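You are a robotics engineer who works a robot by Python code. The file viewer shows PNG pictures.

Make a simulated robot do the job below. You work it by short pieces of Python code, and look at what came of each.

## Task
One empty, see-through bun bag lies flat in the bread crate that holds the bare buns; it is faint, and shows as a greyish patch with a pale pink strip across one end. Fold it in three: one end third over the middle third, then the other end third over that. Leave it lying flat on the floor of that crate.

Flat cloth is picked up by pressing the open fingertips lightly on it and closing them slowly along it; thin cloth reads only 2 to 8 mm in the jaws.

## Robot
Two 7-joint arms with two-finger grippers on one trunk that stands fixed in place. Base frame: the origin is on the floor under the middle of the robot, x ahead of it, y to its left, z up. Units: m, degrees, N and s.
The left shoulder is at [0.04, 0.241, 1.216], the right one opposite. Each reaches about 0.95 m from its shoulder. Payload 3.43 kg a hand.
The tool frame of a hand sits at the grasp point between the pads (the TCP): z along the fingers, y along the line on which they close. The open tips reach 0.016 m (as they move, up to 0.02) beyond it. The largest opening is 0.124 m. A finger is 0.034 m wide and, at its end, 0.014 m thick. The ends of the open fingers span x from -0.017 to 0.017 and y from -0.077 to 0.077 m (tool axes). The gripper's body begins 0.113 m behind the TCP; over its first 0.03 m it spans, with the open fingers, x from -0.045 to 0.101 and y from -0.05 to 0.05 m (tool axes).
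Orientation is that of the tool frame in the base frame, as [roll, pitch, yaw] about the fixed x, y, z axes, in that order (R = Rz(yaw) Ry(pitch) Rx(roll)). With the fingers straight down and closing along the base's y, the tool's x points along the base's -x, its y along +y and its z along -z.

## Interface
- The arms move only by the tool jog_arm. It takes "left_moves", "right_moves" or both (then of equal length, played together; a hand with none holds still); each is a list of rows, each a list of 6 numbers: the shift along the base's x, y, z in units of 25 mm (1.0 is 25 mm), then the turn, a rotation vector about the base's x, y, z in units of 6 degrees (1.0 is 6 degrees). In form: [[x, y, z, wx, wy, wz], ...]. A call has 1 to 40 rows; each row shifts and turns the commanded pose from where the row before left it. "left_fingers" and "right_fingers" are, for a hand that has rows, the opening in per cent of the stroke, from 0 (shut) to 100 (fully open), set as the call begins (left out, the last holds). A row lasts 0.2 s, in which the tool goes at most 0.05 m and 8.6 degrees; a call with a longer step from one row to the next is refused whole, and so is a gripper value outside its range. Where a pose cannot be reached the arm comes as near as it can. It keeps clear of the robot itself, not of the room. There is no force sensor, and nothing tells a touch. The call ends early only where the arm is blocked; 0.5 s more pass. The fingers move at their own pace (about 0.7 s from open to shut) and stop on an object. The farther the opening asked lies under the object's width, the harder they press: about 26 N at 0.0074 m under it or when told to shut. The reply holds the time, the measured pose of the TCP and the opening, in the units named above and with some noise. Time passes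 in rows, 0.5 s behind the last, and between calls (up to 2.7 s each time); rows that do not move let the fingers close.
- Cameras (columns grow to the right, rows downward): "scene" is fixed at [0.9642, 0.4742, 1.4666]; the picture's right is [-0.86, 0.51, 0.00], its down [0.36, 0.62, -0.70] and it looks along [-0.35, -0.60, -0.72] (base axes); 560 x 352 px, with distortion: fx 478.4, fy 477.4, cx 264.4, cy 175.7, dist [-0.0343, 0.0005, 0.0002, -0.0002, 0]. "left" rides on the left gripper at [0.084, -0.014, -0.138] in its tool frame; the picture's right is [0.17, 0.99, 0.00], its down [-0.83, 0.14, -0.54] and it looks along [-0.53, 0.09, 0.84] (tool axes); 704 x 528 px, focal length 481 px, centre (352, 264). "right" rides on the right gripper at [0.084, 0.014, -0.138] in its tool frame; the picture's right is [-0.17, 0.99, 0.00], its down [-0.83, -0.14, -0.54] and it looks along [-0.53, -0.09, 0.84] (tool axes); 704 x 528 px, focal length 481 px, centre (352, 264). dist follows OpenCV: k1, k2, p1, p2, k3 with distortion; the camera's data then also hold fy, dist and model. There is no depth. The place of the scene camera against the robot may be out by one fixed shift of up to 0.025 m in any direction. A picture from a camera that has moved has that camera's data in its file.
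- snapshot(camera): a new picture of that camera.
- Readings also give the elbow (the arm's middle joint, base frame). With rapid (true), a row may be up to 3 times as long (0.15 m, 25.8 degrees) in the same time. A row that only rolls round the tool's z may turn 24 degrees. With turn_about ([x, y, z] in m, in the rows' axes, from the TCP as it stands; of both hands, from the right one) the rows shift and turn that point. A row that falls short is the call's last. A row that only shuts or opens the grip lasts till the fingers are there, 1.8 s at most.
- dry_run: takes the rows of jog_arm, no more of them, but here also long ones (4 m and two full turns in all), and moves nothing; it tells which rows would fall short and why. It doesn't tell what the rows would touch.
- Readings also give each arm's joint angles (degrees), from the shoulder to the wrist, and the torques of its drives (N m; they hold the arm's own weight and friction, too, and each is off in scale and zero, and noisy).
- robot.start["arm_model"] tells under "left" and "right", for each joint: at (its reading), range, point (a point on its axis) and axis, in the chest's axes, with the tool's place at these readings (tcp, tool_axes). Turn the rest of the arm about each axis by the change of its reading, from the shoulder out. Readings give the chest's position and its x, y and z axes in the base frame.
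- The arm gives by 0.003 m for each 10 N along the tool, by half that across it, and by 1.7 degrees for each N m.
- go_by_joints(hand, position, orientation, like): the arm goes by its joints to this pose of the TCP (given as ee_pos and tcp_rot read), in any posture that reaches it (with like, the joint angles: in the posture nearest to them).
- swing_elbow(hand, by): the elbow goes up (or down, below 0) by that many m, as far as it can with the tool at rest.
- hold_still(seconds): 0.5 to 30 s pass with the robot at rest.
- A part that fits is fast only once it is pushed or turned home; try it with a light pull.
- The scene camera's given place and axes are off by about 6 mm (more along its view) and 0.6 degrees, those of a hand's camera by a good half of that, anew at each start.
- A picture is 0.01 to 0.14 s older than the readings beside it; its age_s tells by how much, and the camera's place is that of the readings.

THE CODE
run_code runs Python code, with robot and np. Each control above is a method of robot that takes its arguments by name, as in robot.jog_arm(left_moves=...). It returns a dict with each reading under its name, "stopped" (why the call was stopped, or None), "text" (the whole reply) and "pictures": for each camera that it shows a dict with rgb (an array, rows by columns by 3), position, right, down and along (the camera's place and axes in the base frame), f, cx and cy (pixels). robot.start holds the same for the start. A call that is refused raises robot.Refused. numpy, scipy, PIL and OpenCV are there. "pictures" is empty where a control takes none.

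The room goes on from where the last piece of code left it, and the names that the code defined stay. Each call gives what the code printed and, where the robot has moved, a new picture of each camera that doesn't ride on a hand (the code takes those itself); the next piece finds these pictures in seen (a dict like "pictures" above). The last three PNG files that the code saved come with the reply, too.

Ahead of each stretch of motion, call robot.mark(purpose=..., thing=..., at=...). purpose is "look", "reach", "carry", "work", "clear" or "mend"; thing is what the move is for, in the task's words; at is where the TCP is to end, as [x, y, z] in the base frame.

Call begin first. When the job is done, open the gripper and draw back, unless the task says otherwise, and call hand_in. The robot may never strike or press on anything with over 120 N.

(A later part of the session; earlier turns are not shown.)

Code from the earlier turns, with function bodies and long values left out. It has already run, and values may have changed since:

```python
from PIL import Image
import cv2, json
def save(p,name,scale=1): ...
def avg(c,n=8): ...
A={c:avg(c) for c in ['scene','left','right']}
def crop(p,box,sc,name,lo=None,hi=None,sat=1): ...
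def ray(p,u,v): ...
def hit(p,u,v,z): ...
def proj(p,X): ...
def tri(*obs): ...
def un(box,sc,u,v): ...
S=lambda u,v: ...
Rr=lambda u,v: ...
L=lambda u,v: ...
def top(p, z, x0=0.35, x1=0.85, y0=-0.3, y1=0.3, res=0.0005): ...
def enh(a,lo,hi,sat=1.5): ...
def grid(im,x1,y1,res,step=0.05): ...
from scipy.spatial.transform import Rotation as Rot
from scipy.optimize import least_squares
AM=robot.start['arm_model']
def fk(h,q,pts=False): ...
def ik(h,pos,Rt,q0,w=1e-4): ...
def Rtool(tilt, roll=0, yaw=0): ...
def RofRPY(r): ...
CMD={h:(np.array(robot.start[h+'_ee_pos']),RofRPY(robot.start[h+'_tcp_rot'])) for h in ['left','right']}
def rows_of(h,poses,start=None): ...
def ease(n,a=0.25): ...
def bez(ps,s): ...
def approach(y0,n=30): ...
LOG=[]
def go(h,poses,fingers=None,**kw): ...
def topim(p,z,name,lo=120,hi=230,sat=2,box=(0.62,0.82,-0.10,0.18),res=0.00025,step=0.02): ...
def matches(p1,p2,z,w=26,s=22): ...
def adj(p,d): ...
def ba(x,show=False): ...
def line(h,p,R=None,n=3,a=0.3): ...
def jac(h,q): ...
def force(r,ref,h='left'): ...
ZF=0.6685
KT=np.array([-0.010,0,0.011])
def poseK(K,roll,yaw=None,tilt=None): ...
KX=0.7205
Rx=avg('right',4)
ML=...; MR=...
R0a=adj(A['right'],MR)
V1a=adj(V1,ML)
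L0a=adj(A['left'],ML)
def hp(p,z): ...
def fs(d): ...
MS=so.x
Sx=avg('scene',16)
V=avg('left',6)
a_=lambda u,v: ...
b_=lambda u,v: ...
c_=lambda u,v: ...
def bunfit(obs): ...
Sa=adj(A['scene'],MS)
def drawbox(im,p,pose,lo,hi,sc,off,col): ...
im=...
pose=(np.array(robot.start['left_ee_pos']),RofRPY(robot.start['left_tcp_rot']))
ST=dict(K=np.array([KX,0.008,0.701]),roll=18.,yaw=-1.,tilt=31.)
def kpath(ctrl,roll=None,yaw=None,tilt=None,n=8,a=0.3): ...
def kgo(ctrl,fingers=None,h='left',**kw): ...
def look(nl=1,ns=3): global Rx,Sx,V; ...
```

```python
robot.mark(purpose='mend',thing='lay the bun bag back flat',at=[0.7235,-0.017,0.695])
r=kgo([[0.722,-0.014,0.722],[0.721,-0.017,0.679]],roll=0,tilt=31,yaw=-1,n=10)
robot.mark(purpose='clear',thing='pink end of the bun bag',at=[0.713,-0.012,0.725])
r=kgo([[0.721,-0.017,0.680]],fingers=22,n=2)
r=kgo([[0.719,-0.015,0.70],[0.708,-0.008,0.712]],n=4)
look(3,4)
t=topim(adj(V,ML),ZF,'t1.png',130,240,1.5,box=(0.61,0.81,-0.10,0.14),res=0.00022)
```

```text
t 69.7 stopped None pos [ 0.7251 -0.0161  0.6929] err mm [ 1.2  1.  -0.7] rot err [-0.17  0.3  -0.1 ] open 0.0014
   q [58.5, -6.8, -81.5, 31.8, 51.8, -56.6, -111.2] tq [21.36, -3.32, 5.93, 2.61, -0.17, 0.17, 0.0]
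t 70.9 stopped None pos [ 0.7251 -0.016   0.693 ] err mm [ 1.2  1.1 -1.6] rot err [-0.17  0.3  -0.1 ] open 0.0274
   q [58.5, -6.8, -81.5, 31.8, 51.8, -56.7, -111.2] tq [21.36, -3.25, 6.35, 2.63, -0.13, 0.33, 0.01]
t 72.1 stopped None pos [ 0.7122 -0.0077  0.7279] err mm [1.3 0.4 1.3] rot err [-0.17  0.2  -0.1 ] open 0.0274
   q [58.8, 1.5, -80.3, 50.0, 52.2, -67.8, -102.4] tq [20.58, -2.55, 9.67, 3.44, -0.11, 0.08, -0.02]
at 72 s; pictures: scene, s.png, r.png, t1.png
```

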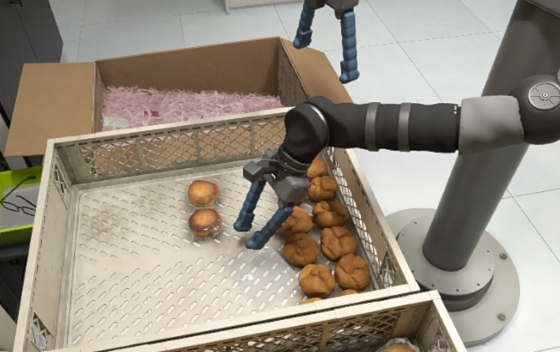

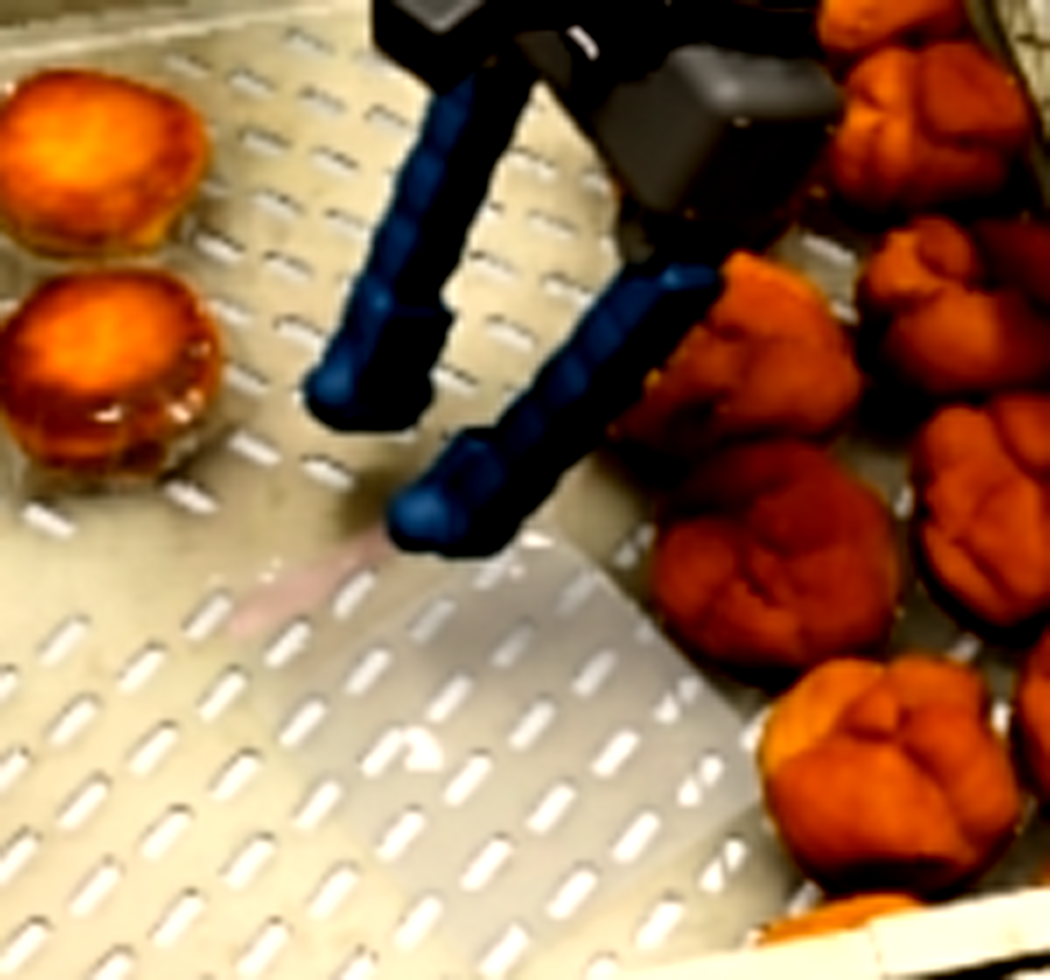

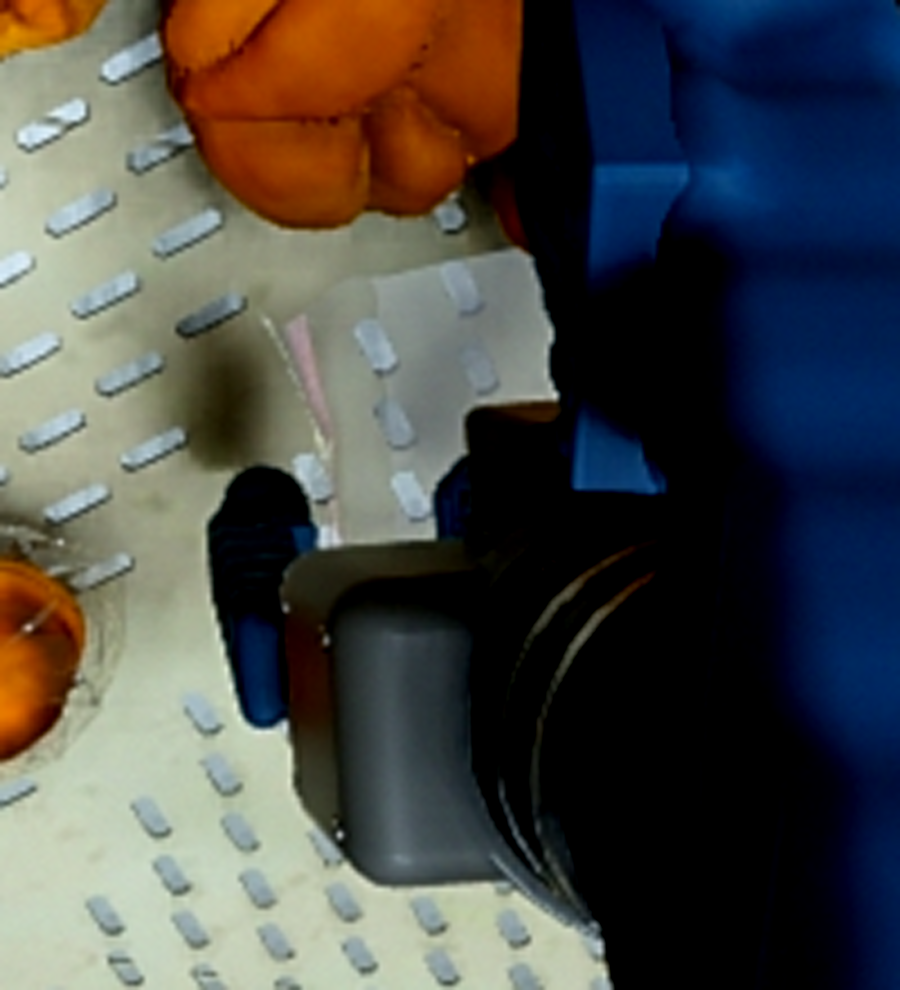

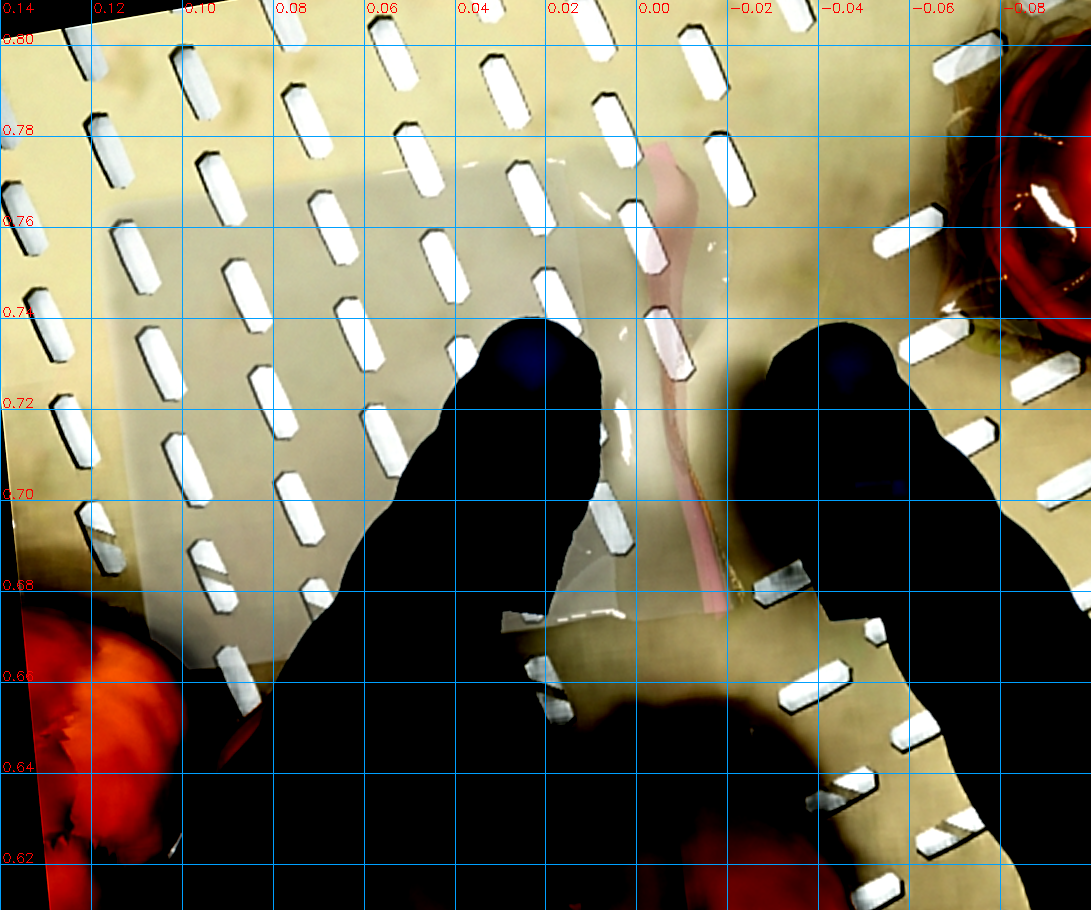

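```python
V=avg('left',8); Sx=avg('scene',12); Rx=avg('right',8)
V6,S6,R6=V,Sx,Rx
crop(V,(230,120,450,400),4,'a.png',130,240,2.5)
crop(Rx,(460,240,550,330),10,'b.png',60,190,2.5)
crop(Sx,(210,225,310,310),10,'c.png',120,235,2.5)
```

```text
at 72 s; pictures: a.png, b.png, c.png
```

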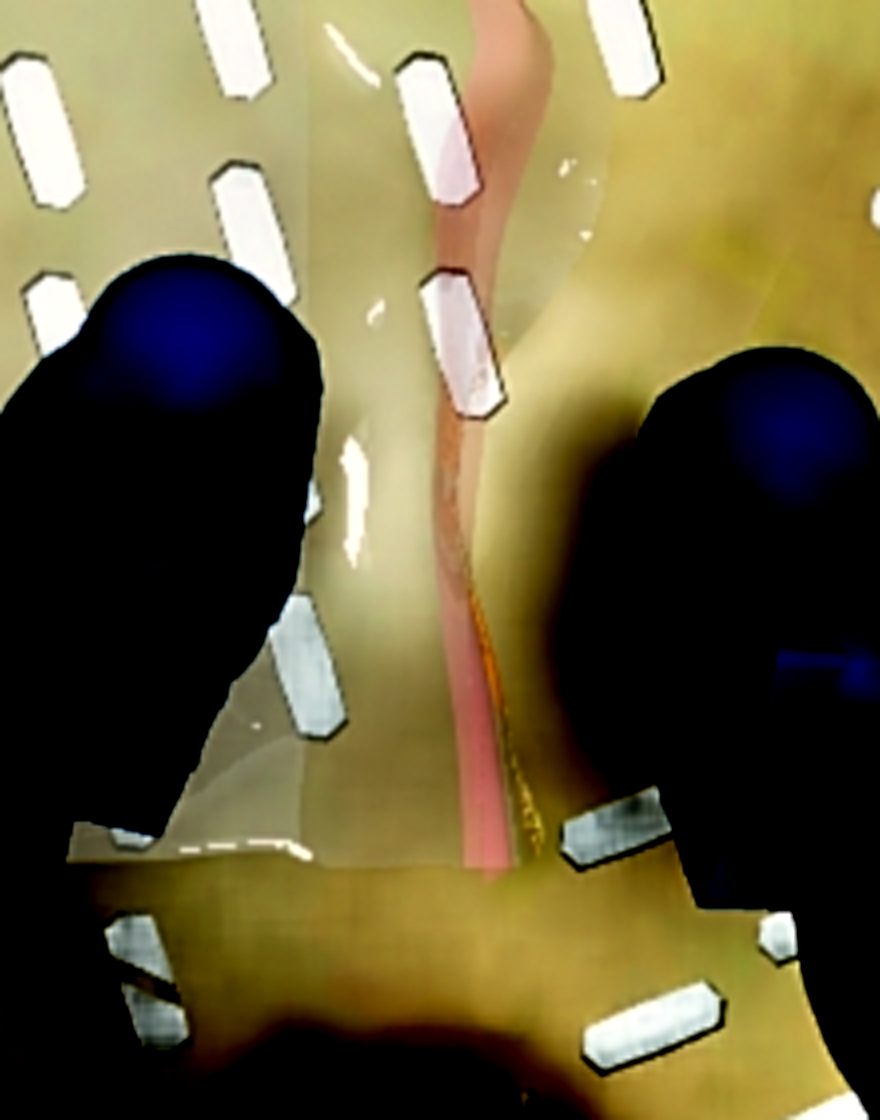

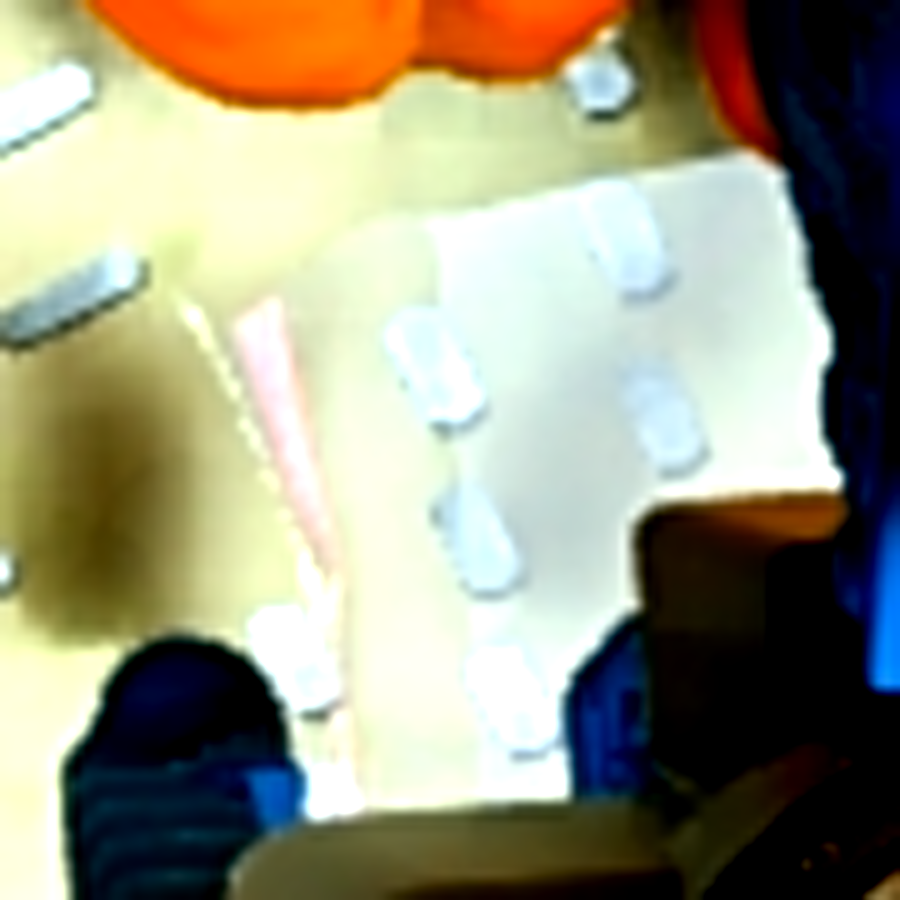

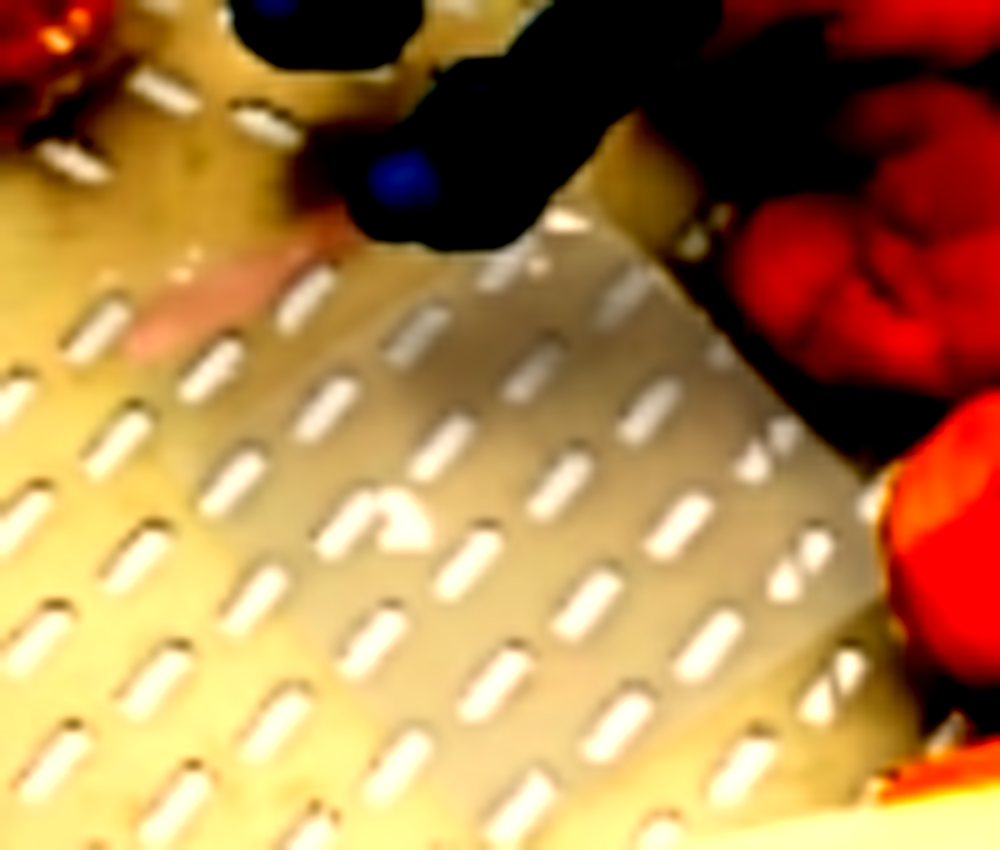

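```python
a_=lambda u,v:(adj(V6,ML),*un((230,120),4,u,v)); b_=lambda u,v:(adj(R6,MR),*un((460,240),10,u,v)); c_=lambda u,v:(adj(S6,MS),*un((210,225),10,u,v))
Va6=adj(V6,ML)
def tv(Vv,col,row,box=(0.61,0.81,-0.10,0.14),res=0.00022): return (Vv,*proj(Vv,[box[1]-row*res,box[3]-col*res,ZF]))
for n,o in [('pink near in',[a_(465,868),b_(280,298)]),('pink near out',[a_(512,868),b_(235,318)]),('corner near',[a_(545,860),b_(178,292)]),('lip near',[a_(300,862),b_(432,220)]),('pink far',[tv(Va6,655,145),c_(135,352)]),('glint',[a_(567,167),c_(185,270)]),('lip far',[tv(Va6,565,160),c_(185,480)])]:
    X,e=tri(*o); print(n,np.round(X,4),'h',round((X[2]-ZF)*1000,1),np.round(e,4))
print(Va6['position'])
t=topim(adj(S6,MS),ZF,'t2.png',130,225,2,box=(0.63,0.81,-0.07,0.14),res=0.0002)
t=topim(adj(R6,MR),ZF,'t3.png',60,190,2,box=(0.63,0.81,-0.07,0.14),res=0.0002)
t=topim(Va6,ZF,'t1.png',150,235,2,box=(0.63,0.81,-0.07,0.14),res=0.0002)
```

```text
pink near in [ 0.6772 -0.0144  0.6787] h 10.2 [0.0004 0.0004]
pink near out [ 0.678  -0.0194  0.6803] h 11.8 [0.0004 0.0004]
corner near [ 0.6782 -0.0238  0.6741] h 5.6 [0.0005 0.0005]
lip near [0.6744 0.0033 0.671 ] h 2.5 [0.0005 0.0005]
pink far [ 0.7732 -0.0031  0.6849] h 16.4 [0.0003 0.0003]
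glint [ 0.7544 -0.0158  0.6818] h 13.3 [0.0012 0.0012]
lip far [0.7744 0.0163 0.6674] h -1.1 [0.0009 0.0009]
[0.7162639  0.00661816 0.88704654]
at 72 s; pictures: t2.png, t3.png, t1.png
```

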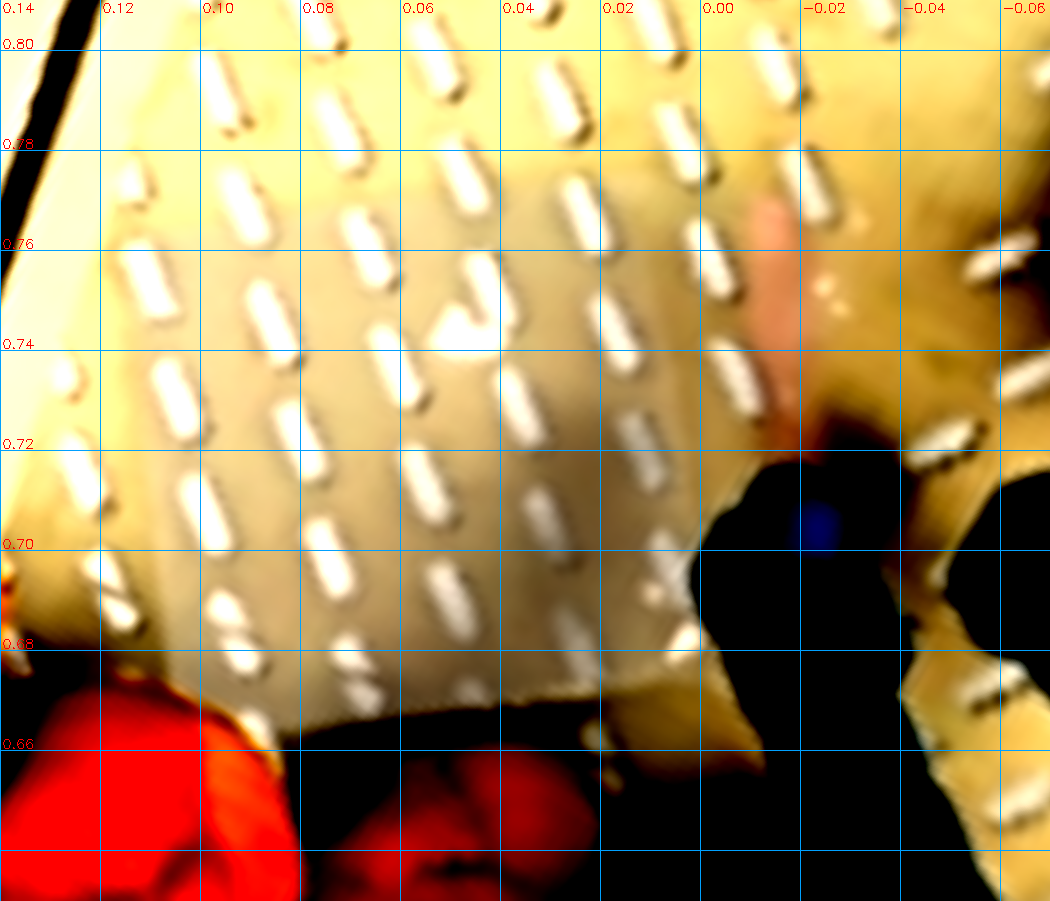

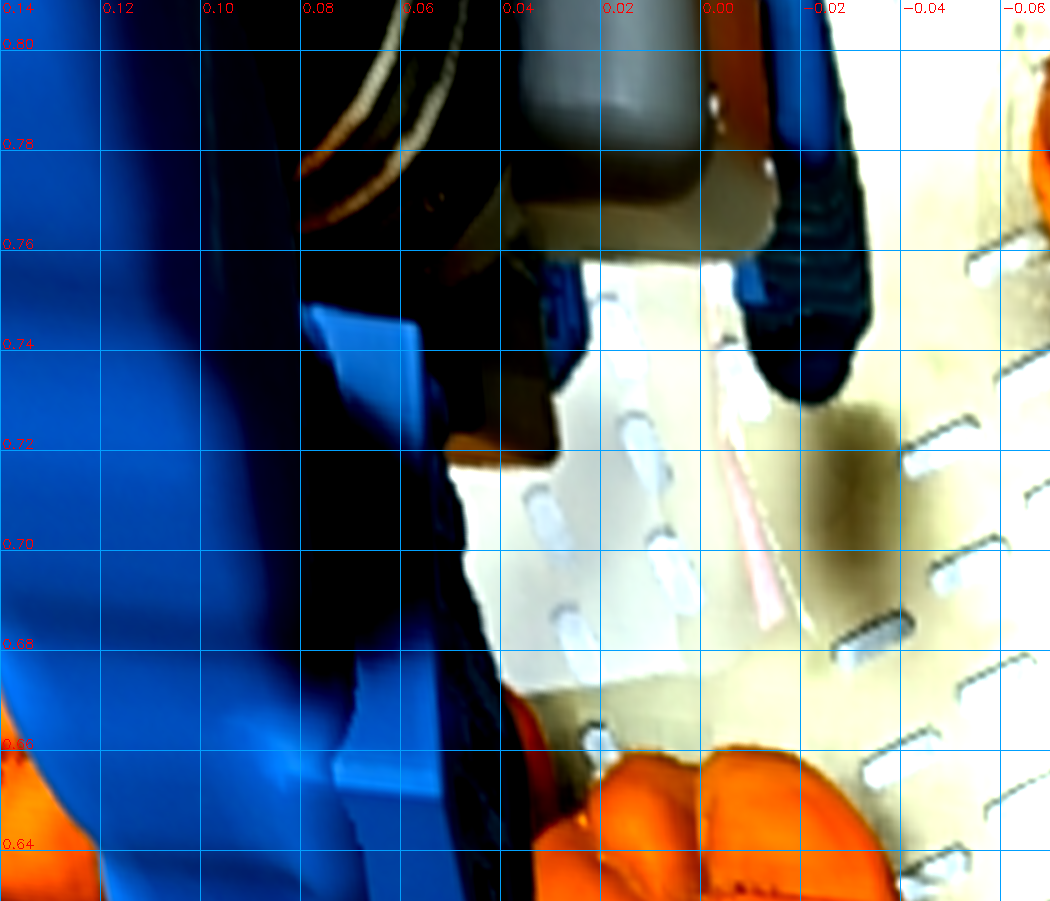

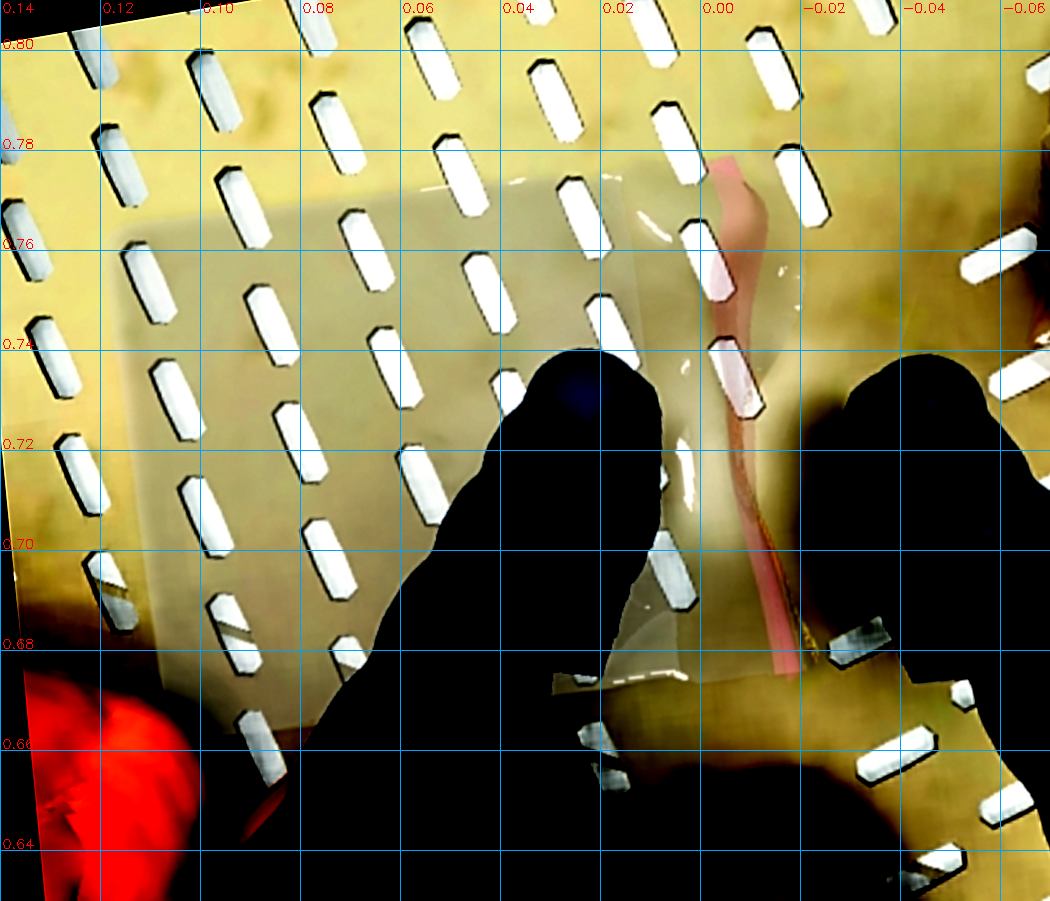

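```python
BUNS=[(0.645,0.126,0.034),(0.607,-0.010,0.036),(0.695,0.183,0.035),(0.633,0.054,0.034),(0.765,-0.101,0.036),(0.732,-0.177,0.038),(0.572,-0.085,0.034),(0.58,0.14,0.035),(0.57,0.06,0.035),(0.635,0.2,0.035),(0.54,0.0,0.035)]
def spheres(h,pose,w):
    s=[]
    for g in (-1,1):
        for x in (-0.009,0,0.009): s.append((x,g*(w/2+0.0085),0.009,0.0085))
        for t in np.linspace(0,1,9):
            for x in (-0.006,0.006): s.append((x,g*((w/2+0.011)*(1-t)+0.039*t),-0.11*t,0.0105))
    for y in np.linspace(-0.04,0.04,7):
        for x in (-0.01,0.01):
            for z in (-0.123,-0.141): s.append((x,y,z,0.0115))
    s+=[(-0.03,0,-0.128,0.02),(0.084,-0.014 if h=='left' else 0.014,-0.14,0.025),(0.05,0,-0.15,0.02),(0,0,-0.17,0.035),(0,0,-0.205,0.04),(0,0,-0.245,0.052)]
    s=np.array(s); return pose[0]+s[:,:3]@pose[1].T,s[:,3]
def clear_env(h,pose,w):
    c,r=spheres(h,pose,w); d=9
    for bx,by,br in BUNS:
        v=c-np.array([bx,by,0.686]); n=np.linalg.norm(v,axis=1); e=np.linalg.norm(v/np.array([br,br,0.026]),axis=1); d=min(d,(n*(1-1/e)-r).min())
    dw=9
    for a,b in [((0.435,-0.16),(0.578,0.25)),((0.578,0.25),(0.98,0.10))]:
        a=np.array(a);b=np.array(b);u=(b-a)/np.linalg.norm(b-a);nn=np.array([u[1],-u[0]])
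        dd=(c[:,:2]-a)@nn; dz=np.maximum(c[:,2]-0.83,0); dw=min(dw,(np.hypot(np.maximum(dd,0),dz)-r).min())
    return round(d*1000),round(dw*1000),round(((c[:,2]-r).min()-ZF)*1000,1)
def clear_hh(pl,wl,pr,wr):
    a,ra=spheres('left',pl,wl);b,rb=spheres('right',pr,wr)
    return round((np.linalg.norm(a[:,None]-b[None],axis=2)-ra[:,None]-rb[None]).min()*1000)
STS={'left':dict(ST)}
def kp(h,ctrl,roll=None,yaw=None,tilt=None,n=8,a=0.3,s0=None,ss=None):
    s0=s0 or STS[h]; ps=[]
    roll=s0['roll'] if roll is None else roll; yaw=s0['yaw'] if yaw is None else yaw; tilt=s0['tilt'] if tilt is None else tilt
    for s in (ease(n,a) if ss is None else ss):
        ps.append(poseK(bez([s0['K']]+list(ctrl),s),s0['roll']+(roll-s0['roll'])*s,s0['yaw']+(yaw-s0['yaw'])*s,s0['tilt']+(tilt-s0['tilt'])*s))
    return ps,dict(K=np.array(ctrl[-1],float),roll=roll,yaw=yaw,tilt=tilt)
pr0,Rr0=CMD['right']
preR=dict(K=np.array([0.705,-0.014,0.712]),roll=-6.,yaw=6.,tilt=31.)
ppR=poseK(preR['K'],preR['roll'],preR['yaw'],preR['tilt'])
N=30
pR=[(bez([pr0,[0.58,-0.17,0.96],[0.64,-0.06,0.86],ppR[0]],s),Rtool(31*s**1.5,-6*s,-176.9*(1-s)+6*s)) for s in ease(N,0.2)]
pL,stL=kp('left',[[0.70,0.04,0.735],[0.708,0.095,0.735]],roll=18,yaw=0,n=14); pL=pL+[pL[-1]]*(N-14)
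for i in range(0,N,3): print(i,clear_env('right',pR[i],0.02),clear_env('left',pL[i],0.0),clear_hh(pL[i],0.0,pR[i],0.05))
print(clear_env('right',pR[-1],0.02),clear_hh(pL[-1],0.0,pR[-1],0.02))
print(robot.dry_run(left_moves=rows_of('left',pL),right_moves=rows_of('right',pR))['text'])
```

```text
0 (250, 117, np.float64(277.3)) (53, 88, np.float64(37.8)) 84
3 (245, 118, np.float64(275.6)) (47, 86, np.float64(45.0)) 100
6 (231, 120, np.float64(266.9)) (44, 78, np.float64(53.1)) 138
9 (210, 122, np.float64(249.6)) (49, 63, np.float64(57.1)) 179
12 (183, 123, np.float64(225.1)) (44, 38, np.float64(57.5)) 176
15 (152, 127, np.float64(194.2)) (43, 36, np.float64(57.5)) 143
18 (122, 133, np.float64(157.4)) (43, 36, np.float64(57.5)) 115
21 (90, 115, np.float64(115.7)) (43, 36, np.float64(57.5)) 79
24 (64, 99, np.float64(70.8)) (43, 36, np.float64(57.5)) 59
27 (50, 100, np.float64(41.5)) (43, 36, np.float64(57.5)) 49
(47, 97, np.float64(35.3)) 61
right hand would fall short: row 7, 8, 9, 10, 11, 12, 13, 14, 15, 16, 17, 18, 19, 20, 21, 22, 23, 24, 25, 26, 27, 29 (row 7: joint 7 at its end (1 is at the shoulder); short by 0.003 m and 2.0 degrees; no clear posture reaches the last pose from here; it does with the tool turned by [13.0, 1.0, 8.0] degrees about the base axes)
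at 72 s; pictures: scene
```

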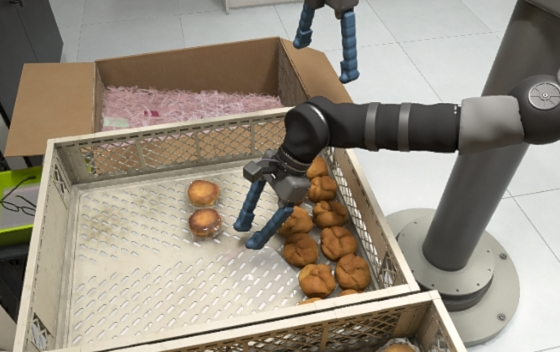

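```python
pR=[(bez([pr0,[0.58,-0.19,0.96],[0.64,-0.08,0.86],ppR[0]],s),Rtool(31*s**1.5,-6*s,183.1*(1-s)+6*s)) for s in ease(N,0.2)]
for i in range(0,N,3): print(i,clear_env('right',pR[i],0.02),clear_hh(pL[i],0.0,pR[i],0.05))
print(robot.dry_run(left_moves=rows_of('left',pL),right_moves=rows_of('right',pR))['text'])
q=np.array(AM['right']['at'])
for i,(p,R) in enumerate(pR):
    q,e1,e2=ik('right',p,R,q,1e-2)
    if i%5==4: print(np.round(q),round(e1,4),round(e2,2),np.round(fk('right',q,True)[2][3],3))
later=[(poseK([0.722,0.055,0.675],5,0,31),0.0,poseK([0.722,-0.028,0.675],-8,0,31),0.0),
(poseK([0.722,0.055,0.675],8,0,31),0.0,poseK([0.722,-0.008,0.722],-20,0,31),0.0),
(poseK([0.722,0.068,0.675],0,0,31),0.045,poseK([0.722,-0.028,0.675],-10,0,31),0.0),
(poseK([0.722,0.05,0.675],8,0,31),0.0,poseK([0.722,-0.003,0.70],-20,0,31),0.0),
(poseK([0.722,0.05,0.675],15,0,31),0.0,poseK([0.722,0.005,0.70],-25,0,31),0.0)]
for pl,wl,pr_,wr in later:
    print(clear_hh(pl,wl,pr_,wr),clear_env('left',pl,wl),clear_env('right',pr_,wr))
    print(robot.dry_run(left_moves=rows_of('left',pL+[pl]),right_moves=rows_of('right',pR+[pr_]))['text'])
```

```text
0 (250, 117, np.float64(277.3)) 84
3 (244, 119, np.float64(275.6)) 97
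6 (231, 126, np.float64(266.9)) 137
9 (211, 127, np.float64(249.6)) 178
12 (188, 128, np.float64(225.1)) 179
15 (157, 132, np.float64(194.2)) 172
18 (124, 139, np.float64(157.4)) 138
21 (88, 141, np.float64(115.7)) 100
24 (59, 125, np.float64(70.8)) 67
27 (49, 105, np.float64(41.5)) 50
every row is in reach
[  90.   38.  -92.  105. -124.  108. -134.] 0.0 0.0 [ 0.349 -0.441  1.217]
[  85.   33.  -88.   89. -124.  109. -110.] 0.0 0.0 [ 0.363 -0.415  1.188]
[  75.   28.  -79.   75. -126.  103.  -81.] 0.0 0.0 [ 0.37  -0.385  1.137]
[  63.   23.  -68.   70. -134.   89.  -42.] 0.0 0.0 [ 0.358 -0.357  1.07 ]
[  52.   14.  -61.   66. -157.   74.    3.] 0.0 0.0 [ 0.334 -0.302  1.003]
[  54.    9.  -72.   58. -162.   63.   33.] 0.0 0.0 [ 0.344 -0.269  1.01 ]
7 (35, 51, np.float64(-0.5)) (23, 87, np.float64(-1.0))
every row is in reach
18 (33, 48, np.float64(-1.0)) (54, 114, np.float64(44.2))
every row is in reach
14 (26, 54, np.float64(0.2)) (22, 89, np.float64(-1.3))
every row is in reach
7 (34, 49, np.float64(-1.0)) (48, 100, np.float64(22.2))
every row is in reach
13 (30, 39, np.float64(-2.0)) (53, 99, np.float64(21.4))
every row is in reach
at 72 s; pictures: scene
```

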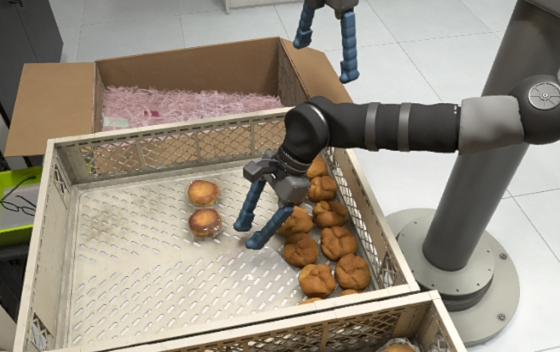

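```python
def ik_j3(h,pose,q0,j3):
    def f(x):
        q=np.insert(x,2,j3); p,R=fk(h,q); return np.r_[(p-pose[0])*10,Rot.from_matrix(R@pose[1].T).as_rotvec()]
    s_=least_squares(f,np.delete(q0,2)); q=np.insert(s_.x,2,j3); return q,np.linalg.norm(s_.fun)
q0=np.array([54,5,-72,45,-162,50,40.])
for K,roll,tilt in [([0.72,-0.01,0.675],-5,31),([0.722,-0.028,0.675],-10,31),([0.722,-0.003,0.70],-22,31),([0.722,0.03,0.675],0,37),([0.722,0.03,0.675],-25,37),([0.75,0.0,0.675],-10,42)]:
    print(K,roll,tilt)
    for j3 in (-50,-70,-90,-110):
        q,e=ik_j3('right',poseK(K,roll,0,tilt),q0,j3); print('   ',np.round(q),round(e,4),np.round(fk('right',q,True)[2][3],3))
```

```text
[0.72, -0.01, 0.675] -5 31
    [  47.   -3.  -50.   42. -180.   62.   26.] 0.0 [ 0.32  -0.198  0.981]
    [  53.    1.  -70.   42. -165.   58.   37.] 0.0 [ 0.34  -0.216  1.005]
    [  60.    2.  -90.   42. -150.   52.   47.] 0.0 [ 0.359 -0.222  1.034]
    [  67.    1. -110.   42. -134.   45.   57.] 0.0 [ 0.375 -0.216  1.065]
[0.722, -0.028, 0.675] -10 31
    [  46.    2.  -50.   47. -173.   59.   25.] 0.0 [ 0.317 -0.229  0.974]
    [  52.    6.  -70.   47. -159.   54.   37.] 0.0 [ 0.339 -0.249  1.001]
    [  60.    7.  -90.   47. -145.   47.   48.] 0.0 [ 0.359 -0.255  1.033]
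    [  68.    6. -110.   47. -131.   39.   59.] 0.0 [ 0.377 -0.249  1.068]
[0.722, -0.003, 0.7] -22 31
    [  45.    5.  -50.   52. -159.   54.   26.] 0.0 [ 0.315 -0.251  0.971]
    [  53.   10.  -70.   52. -146.   46.   38.] 0.0 [ 0.338 -0.274  1.002]
    [  61.   11.  -90.   52. -134.   38.   51.] 0.0 [ 0.361 -0.281  1.039]
    [  70.   10. -110.   52. -122.   29.   63.] 0.0 [ 0.38  -0.274  1.078]
[0.722, 0.03, 0.675] 0 37
    [  47.  -11.  -50.   35. -195.   58.   35.] 0.0 [ 0.313 -0.149  0.987]
    [  52.   -8.  -70.   35. -180.   57.   44.] 0.0 [ 0.331 -0.163  1.004]
    [  58.   -7.  -90.   35. -164.   54.   54.] 0.0 [ 0.347 -0.168  1.027]
    [  64.   -8. -110.   35. -147.   49.   63.] 0.0 [ 0.36  -0.163  1.051]
[0.722, 0.03, 0.675] -25 37
    [  42.    1.  -50.   47. -164.   41.   35.] 0.0 [ 0.301 -0.225  0.957]
    [  49.    5.  -70.   47. -155.   36.   51.] 0.0 [ 0.325 -0.246  0.983]
    [  57.    7.  -90.   47. -148.   30.   67.] 0.0 [ 0.348 -0.253  1.015]
    [  65.    5. -110.   47. -143.   23.   86.] 0.0 [ 0.368 -0.246  1.049]
[0.75, 0.0, 0.675] -10 42
    [  45.   -4.  -50.   40. -185.   45.   40.] 0.0 [ 0.312 -0.195  0.972]
    [  51.   -0.  -70.   40. -174.   43.   52.] 0.0 [ 0.331 -0.211  0.993]
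    [  58.    1.  -90.   40. -163.   39.   65.] 0.0 [ 0.35  -0.217  1.019]
    [  64.   -0. -110.   40. -152.   35.   78.] 0.0 [ 0.366 -0.211  1.047]
at 72 s; pictures: none, as the robot has not moved
```

```python
def go2(pl=None,pr=None,fl=None,fr=None,quiet=False):
    a={}
    if pl is not None and pr is not None:
        n=max(len(pl),len(pr)); pl=list(pl)+[pl[-1]]*(n-len(pl)); pr=list(pr)+[pr[-1]]*(n-len(pr))
    for h,ps,f in (('left',pl,fl),('right',pr,fr)):
        if ps is not None:
            a[h+'_moves']=rows_of(h,ps)
            if f is not None: a[h+'_fingers']=f
    r=robot.jog_arm(**a); LOG.append(r)
    print('t',r['time_s'],'stopped',r['stopped'])
    if r['stopped'] or 'short' in r['text']: print(r['text'])
    for h,ps in (('left',pl),('right',pr)):
        if ps is not None: CMD[h]=ps[-1]
        if ps is None and quiet: continue
        p=np.array(r[h+'_ee_pos']); R=RofRPY(r[h+'_tcp_rot'])
        print(' ',h,'K',np.round(p+R@KT,4),'err',np.round((p-CMD[h][0])*1000,1),'rot',np.round(np.degrees(Rot.from_matrix(R@CMD[h][1].T).as_rotvec()),1),'open',r[h+'_opening'],'q',np.round(r[h+'_joint angles']).astype(int).tolist(),'F',force(r,REF[h],h) if REF.get(h) else '')
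    return r
REF={}
robot.mark(purpose='reach',thing='pink end of the bun bag',at=np.round(ppR[0],4).tolist())
r=go2(pL,pR,fl=36,fr=14); STS['left']=stL; STS['right']=preR
def look(n=3):
    global V,Sx,Rx
    V=avg('left',n); Sx=avg('scene',n); Rx=avg('right',n)
    crop(Sx,(190,170,340,310),6,'s.png',70,235,1.6); crop(V,(0,0,704,528),1.6,'l.png',70,240,1.8); crop(Rx,(0,0,704,528),1.6,'r.png',70,250,1.8)
look(4)
```

```text
t 78.5 stopped None
  left K [0.7088 0.0943 0.7354] err [ 0.8 -0.7  0.4] rot [-0.   0.   0.1] open 0.0446 q [55, 24, -73, 69, 62, -54, -112] F 
  right K [ 0.7049 -0.0147  0.7112] err [-0.  -0.7 -0.8] rot [-0.   0.2  0.1] open 0.0173 q [58, 10, -80, 58, -156, 60, 38] F
at 78 s; pictures: scene, s.png, l.png, r.png
```

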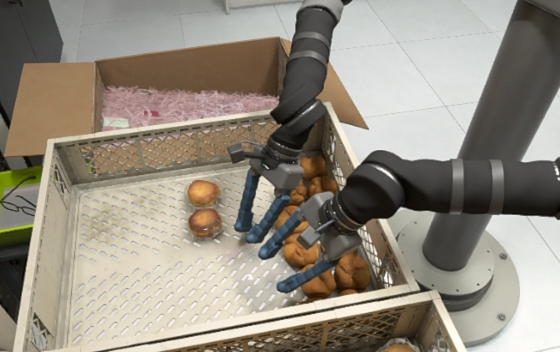

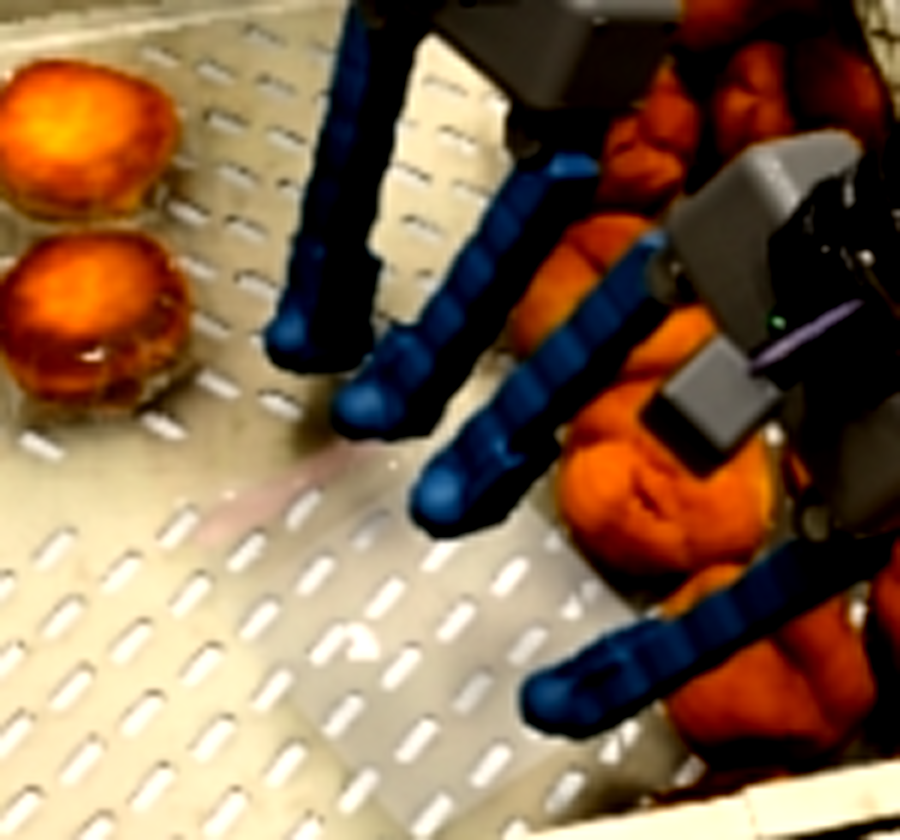

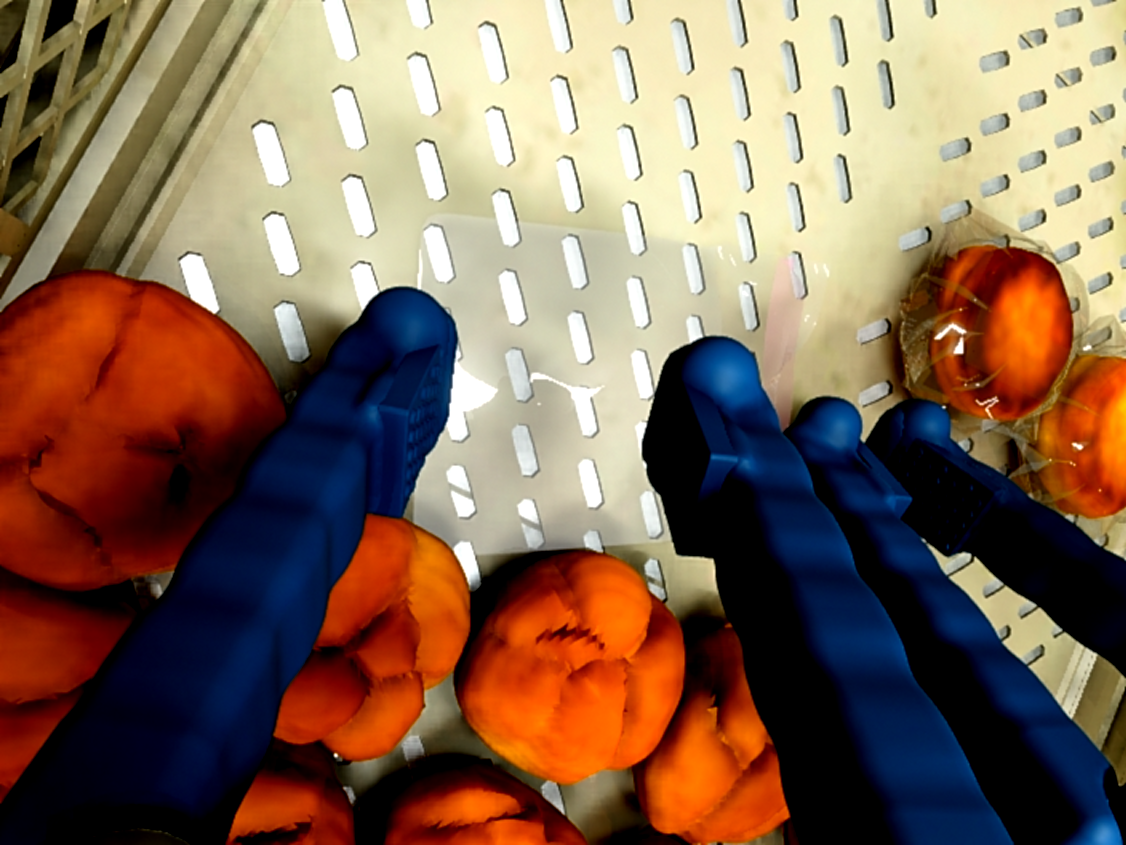

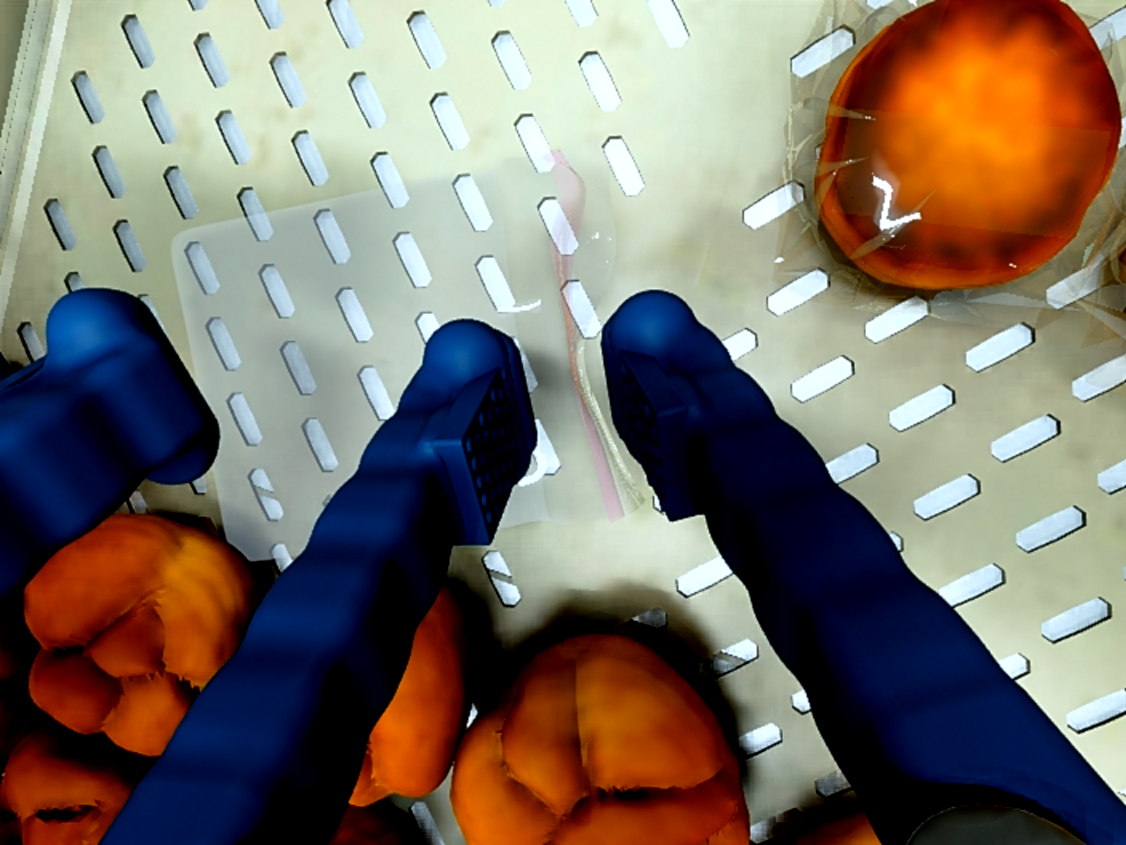

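```python
V7=avg('left',10);R7=avg('right',10)
crop(V7,(430,135,550,275),7,'a.png',150,240,2.5)
crop(R7,(290,75,430,335),4.2,'b.png',130,240,2.5)
crop(V6,(280,80,420,345),4.2,'c.png',140,240,2.5)
print(adj(V7,ML)['position'],adj(R7,MR)['position'])
```

```text
[0.71508734 0.16259566 0.89855517] [ 0.71620514 -0.04635885  0.8859807 ]
at 78 s; pictures: a.png, b.png, c.png
```

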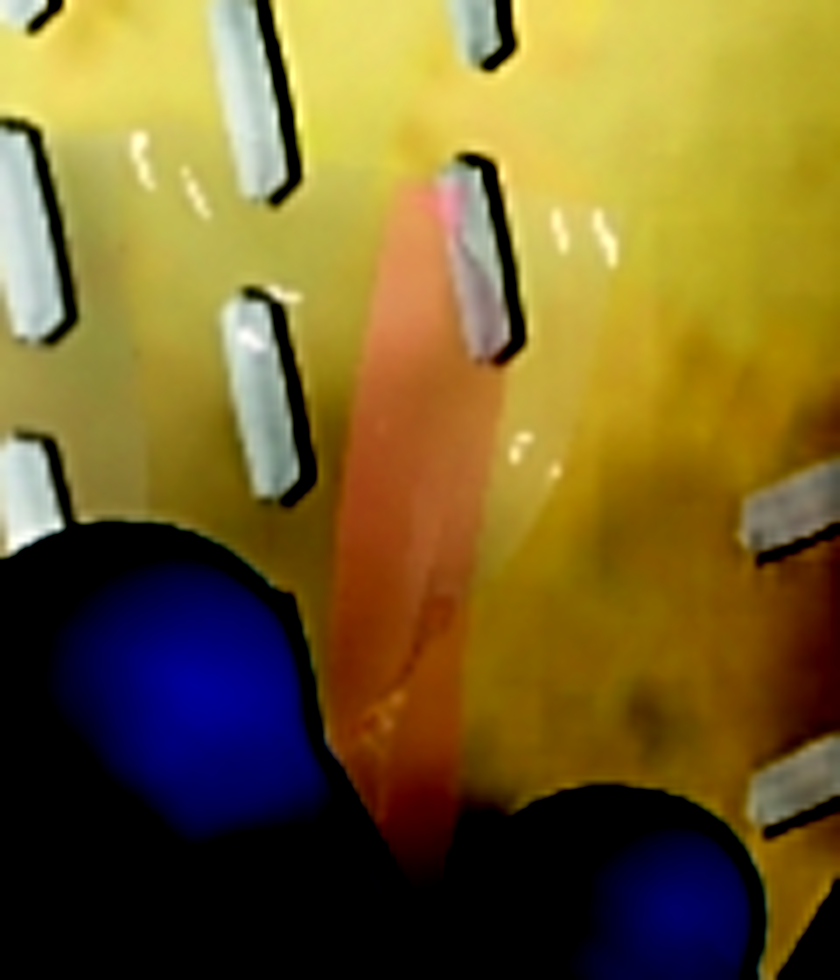

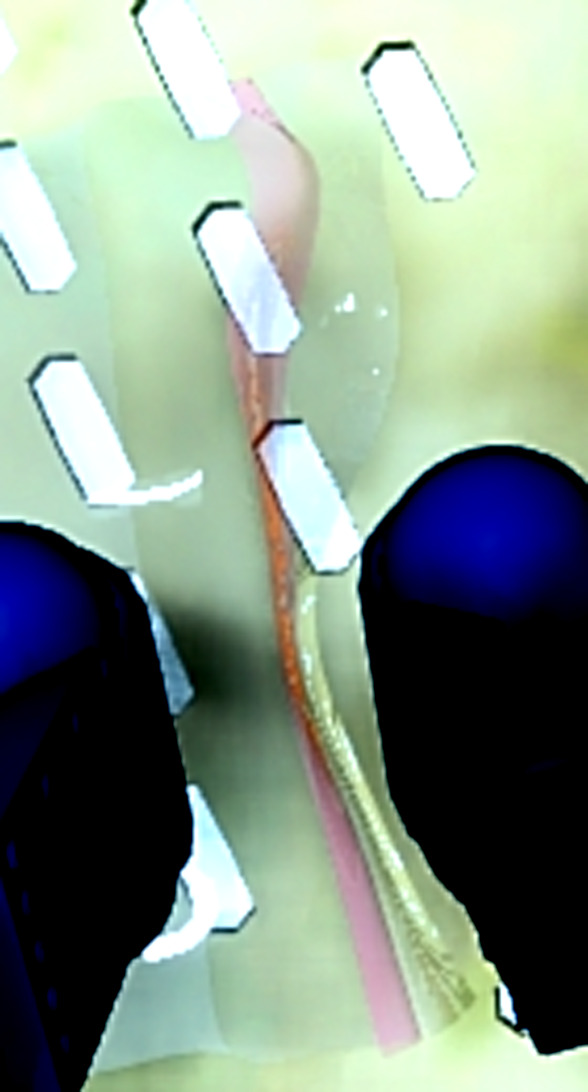

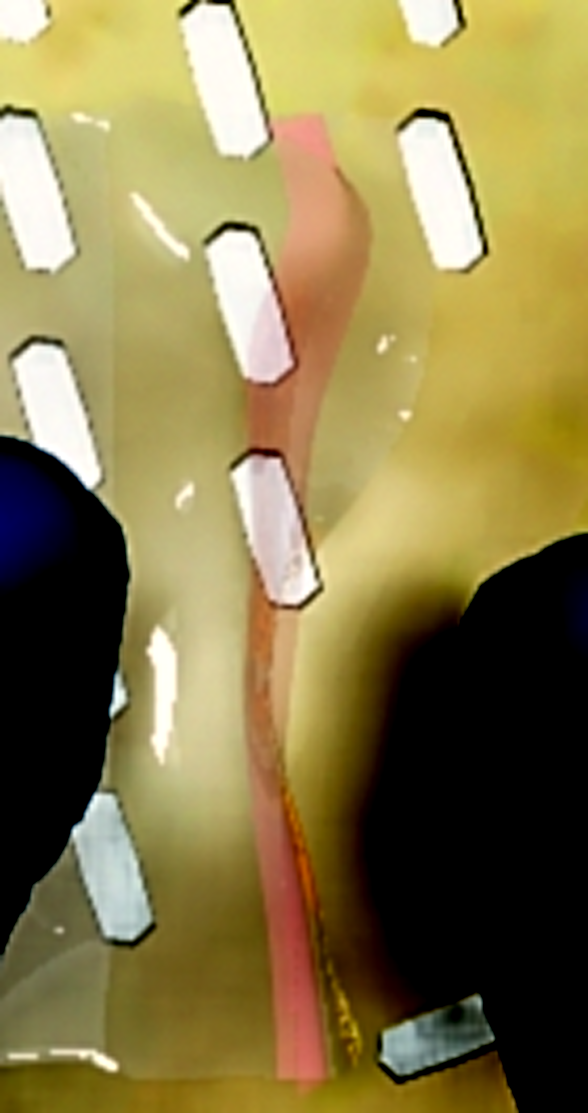

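```python
Ra=adj(R7,MR)
print([np.round(hit(Ra,*un((290,75),4.2,u,v),ZF+0.008),4) for u,v in [(262,450),(285,600),(300,700)]])
pose=(np.array(r['right_ee_pos']),RofRPY(r['right_tcp_rot']))
# where the gap's middle is seen, in the tool frame
o,d=ray(Ra,(537+613)/2/1.6,(450+400)/2/1.6); Rm=pose[1]; ot=Rm.T@(o-pose[0]); dt=Rm.T@d; print(ot+dt*(0.014-ot[2])/dt[2])
def kmove(h,ctrl,f=None,**kw):
    ps,st=kp(h,ctrl,**kw); r=go2(ps,None,f,None,True) if h=='left' else go2(None,ps,None,f,True); STS[h]=st; return r
r=kmove('right',[[0.718,-0.009,0.695],[0.721,-0.009,0.679]],roll=-2,n=6)
REF['right']=r
Rx=avg('right',2); crop(Rx,(150,80,550,420),2.6,'r.png',60,245,1.6)
```

```text
[array([ 0.7425, -0.0074,  0.6765]), array([ 0.7267, -0.0092,  0.6765]), array([ 0.7162, -0.0104,  0.6765])]
[-0.00923319  0.00077647  0.014     ]
t 80.2 stopped None
  right K [ 0.7209 -0.0095  0.6783] err [-0.  -0.5 -0.7] rot [0.1 0.1 0.1] open 0.0173 q [62, 2, -92, 42, -146, 51, 40] F
at 80 s; pictures: scene, r.png
```

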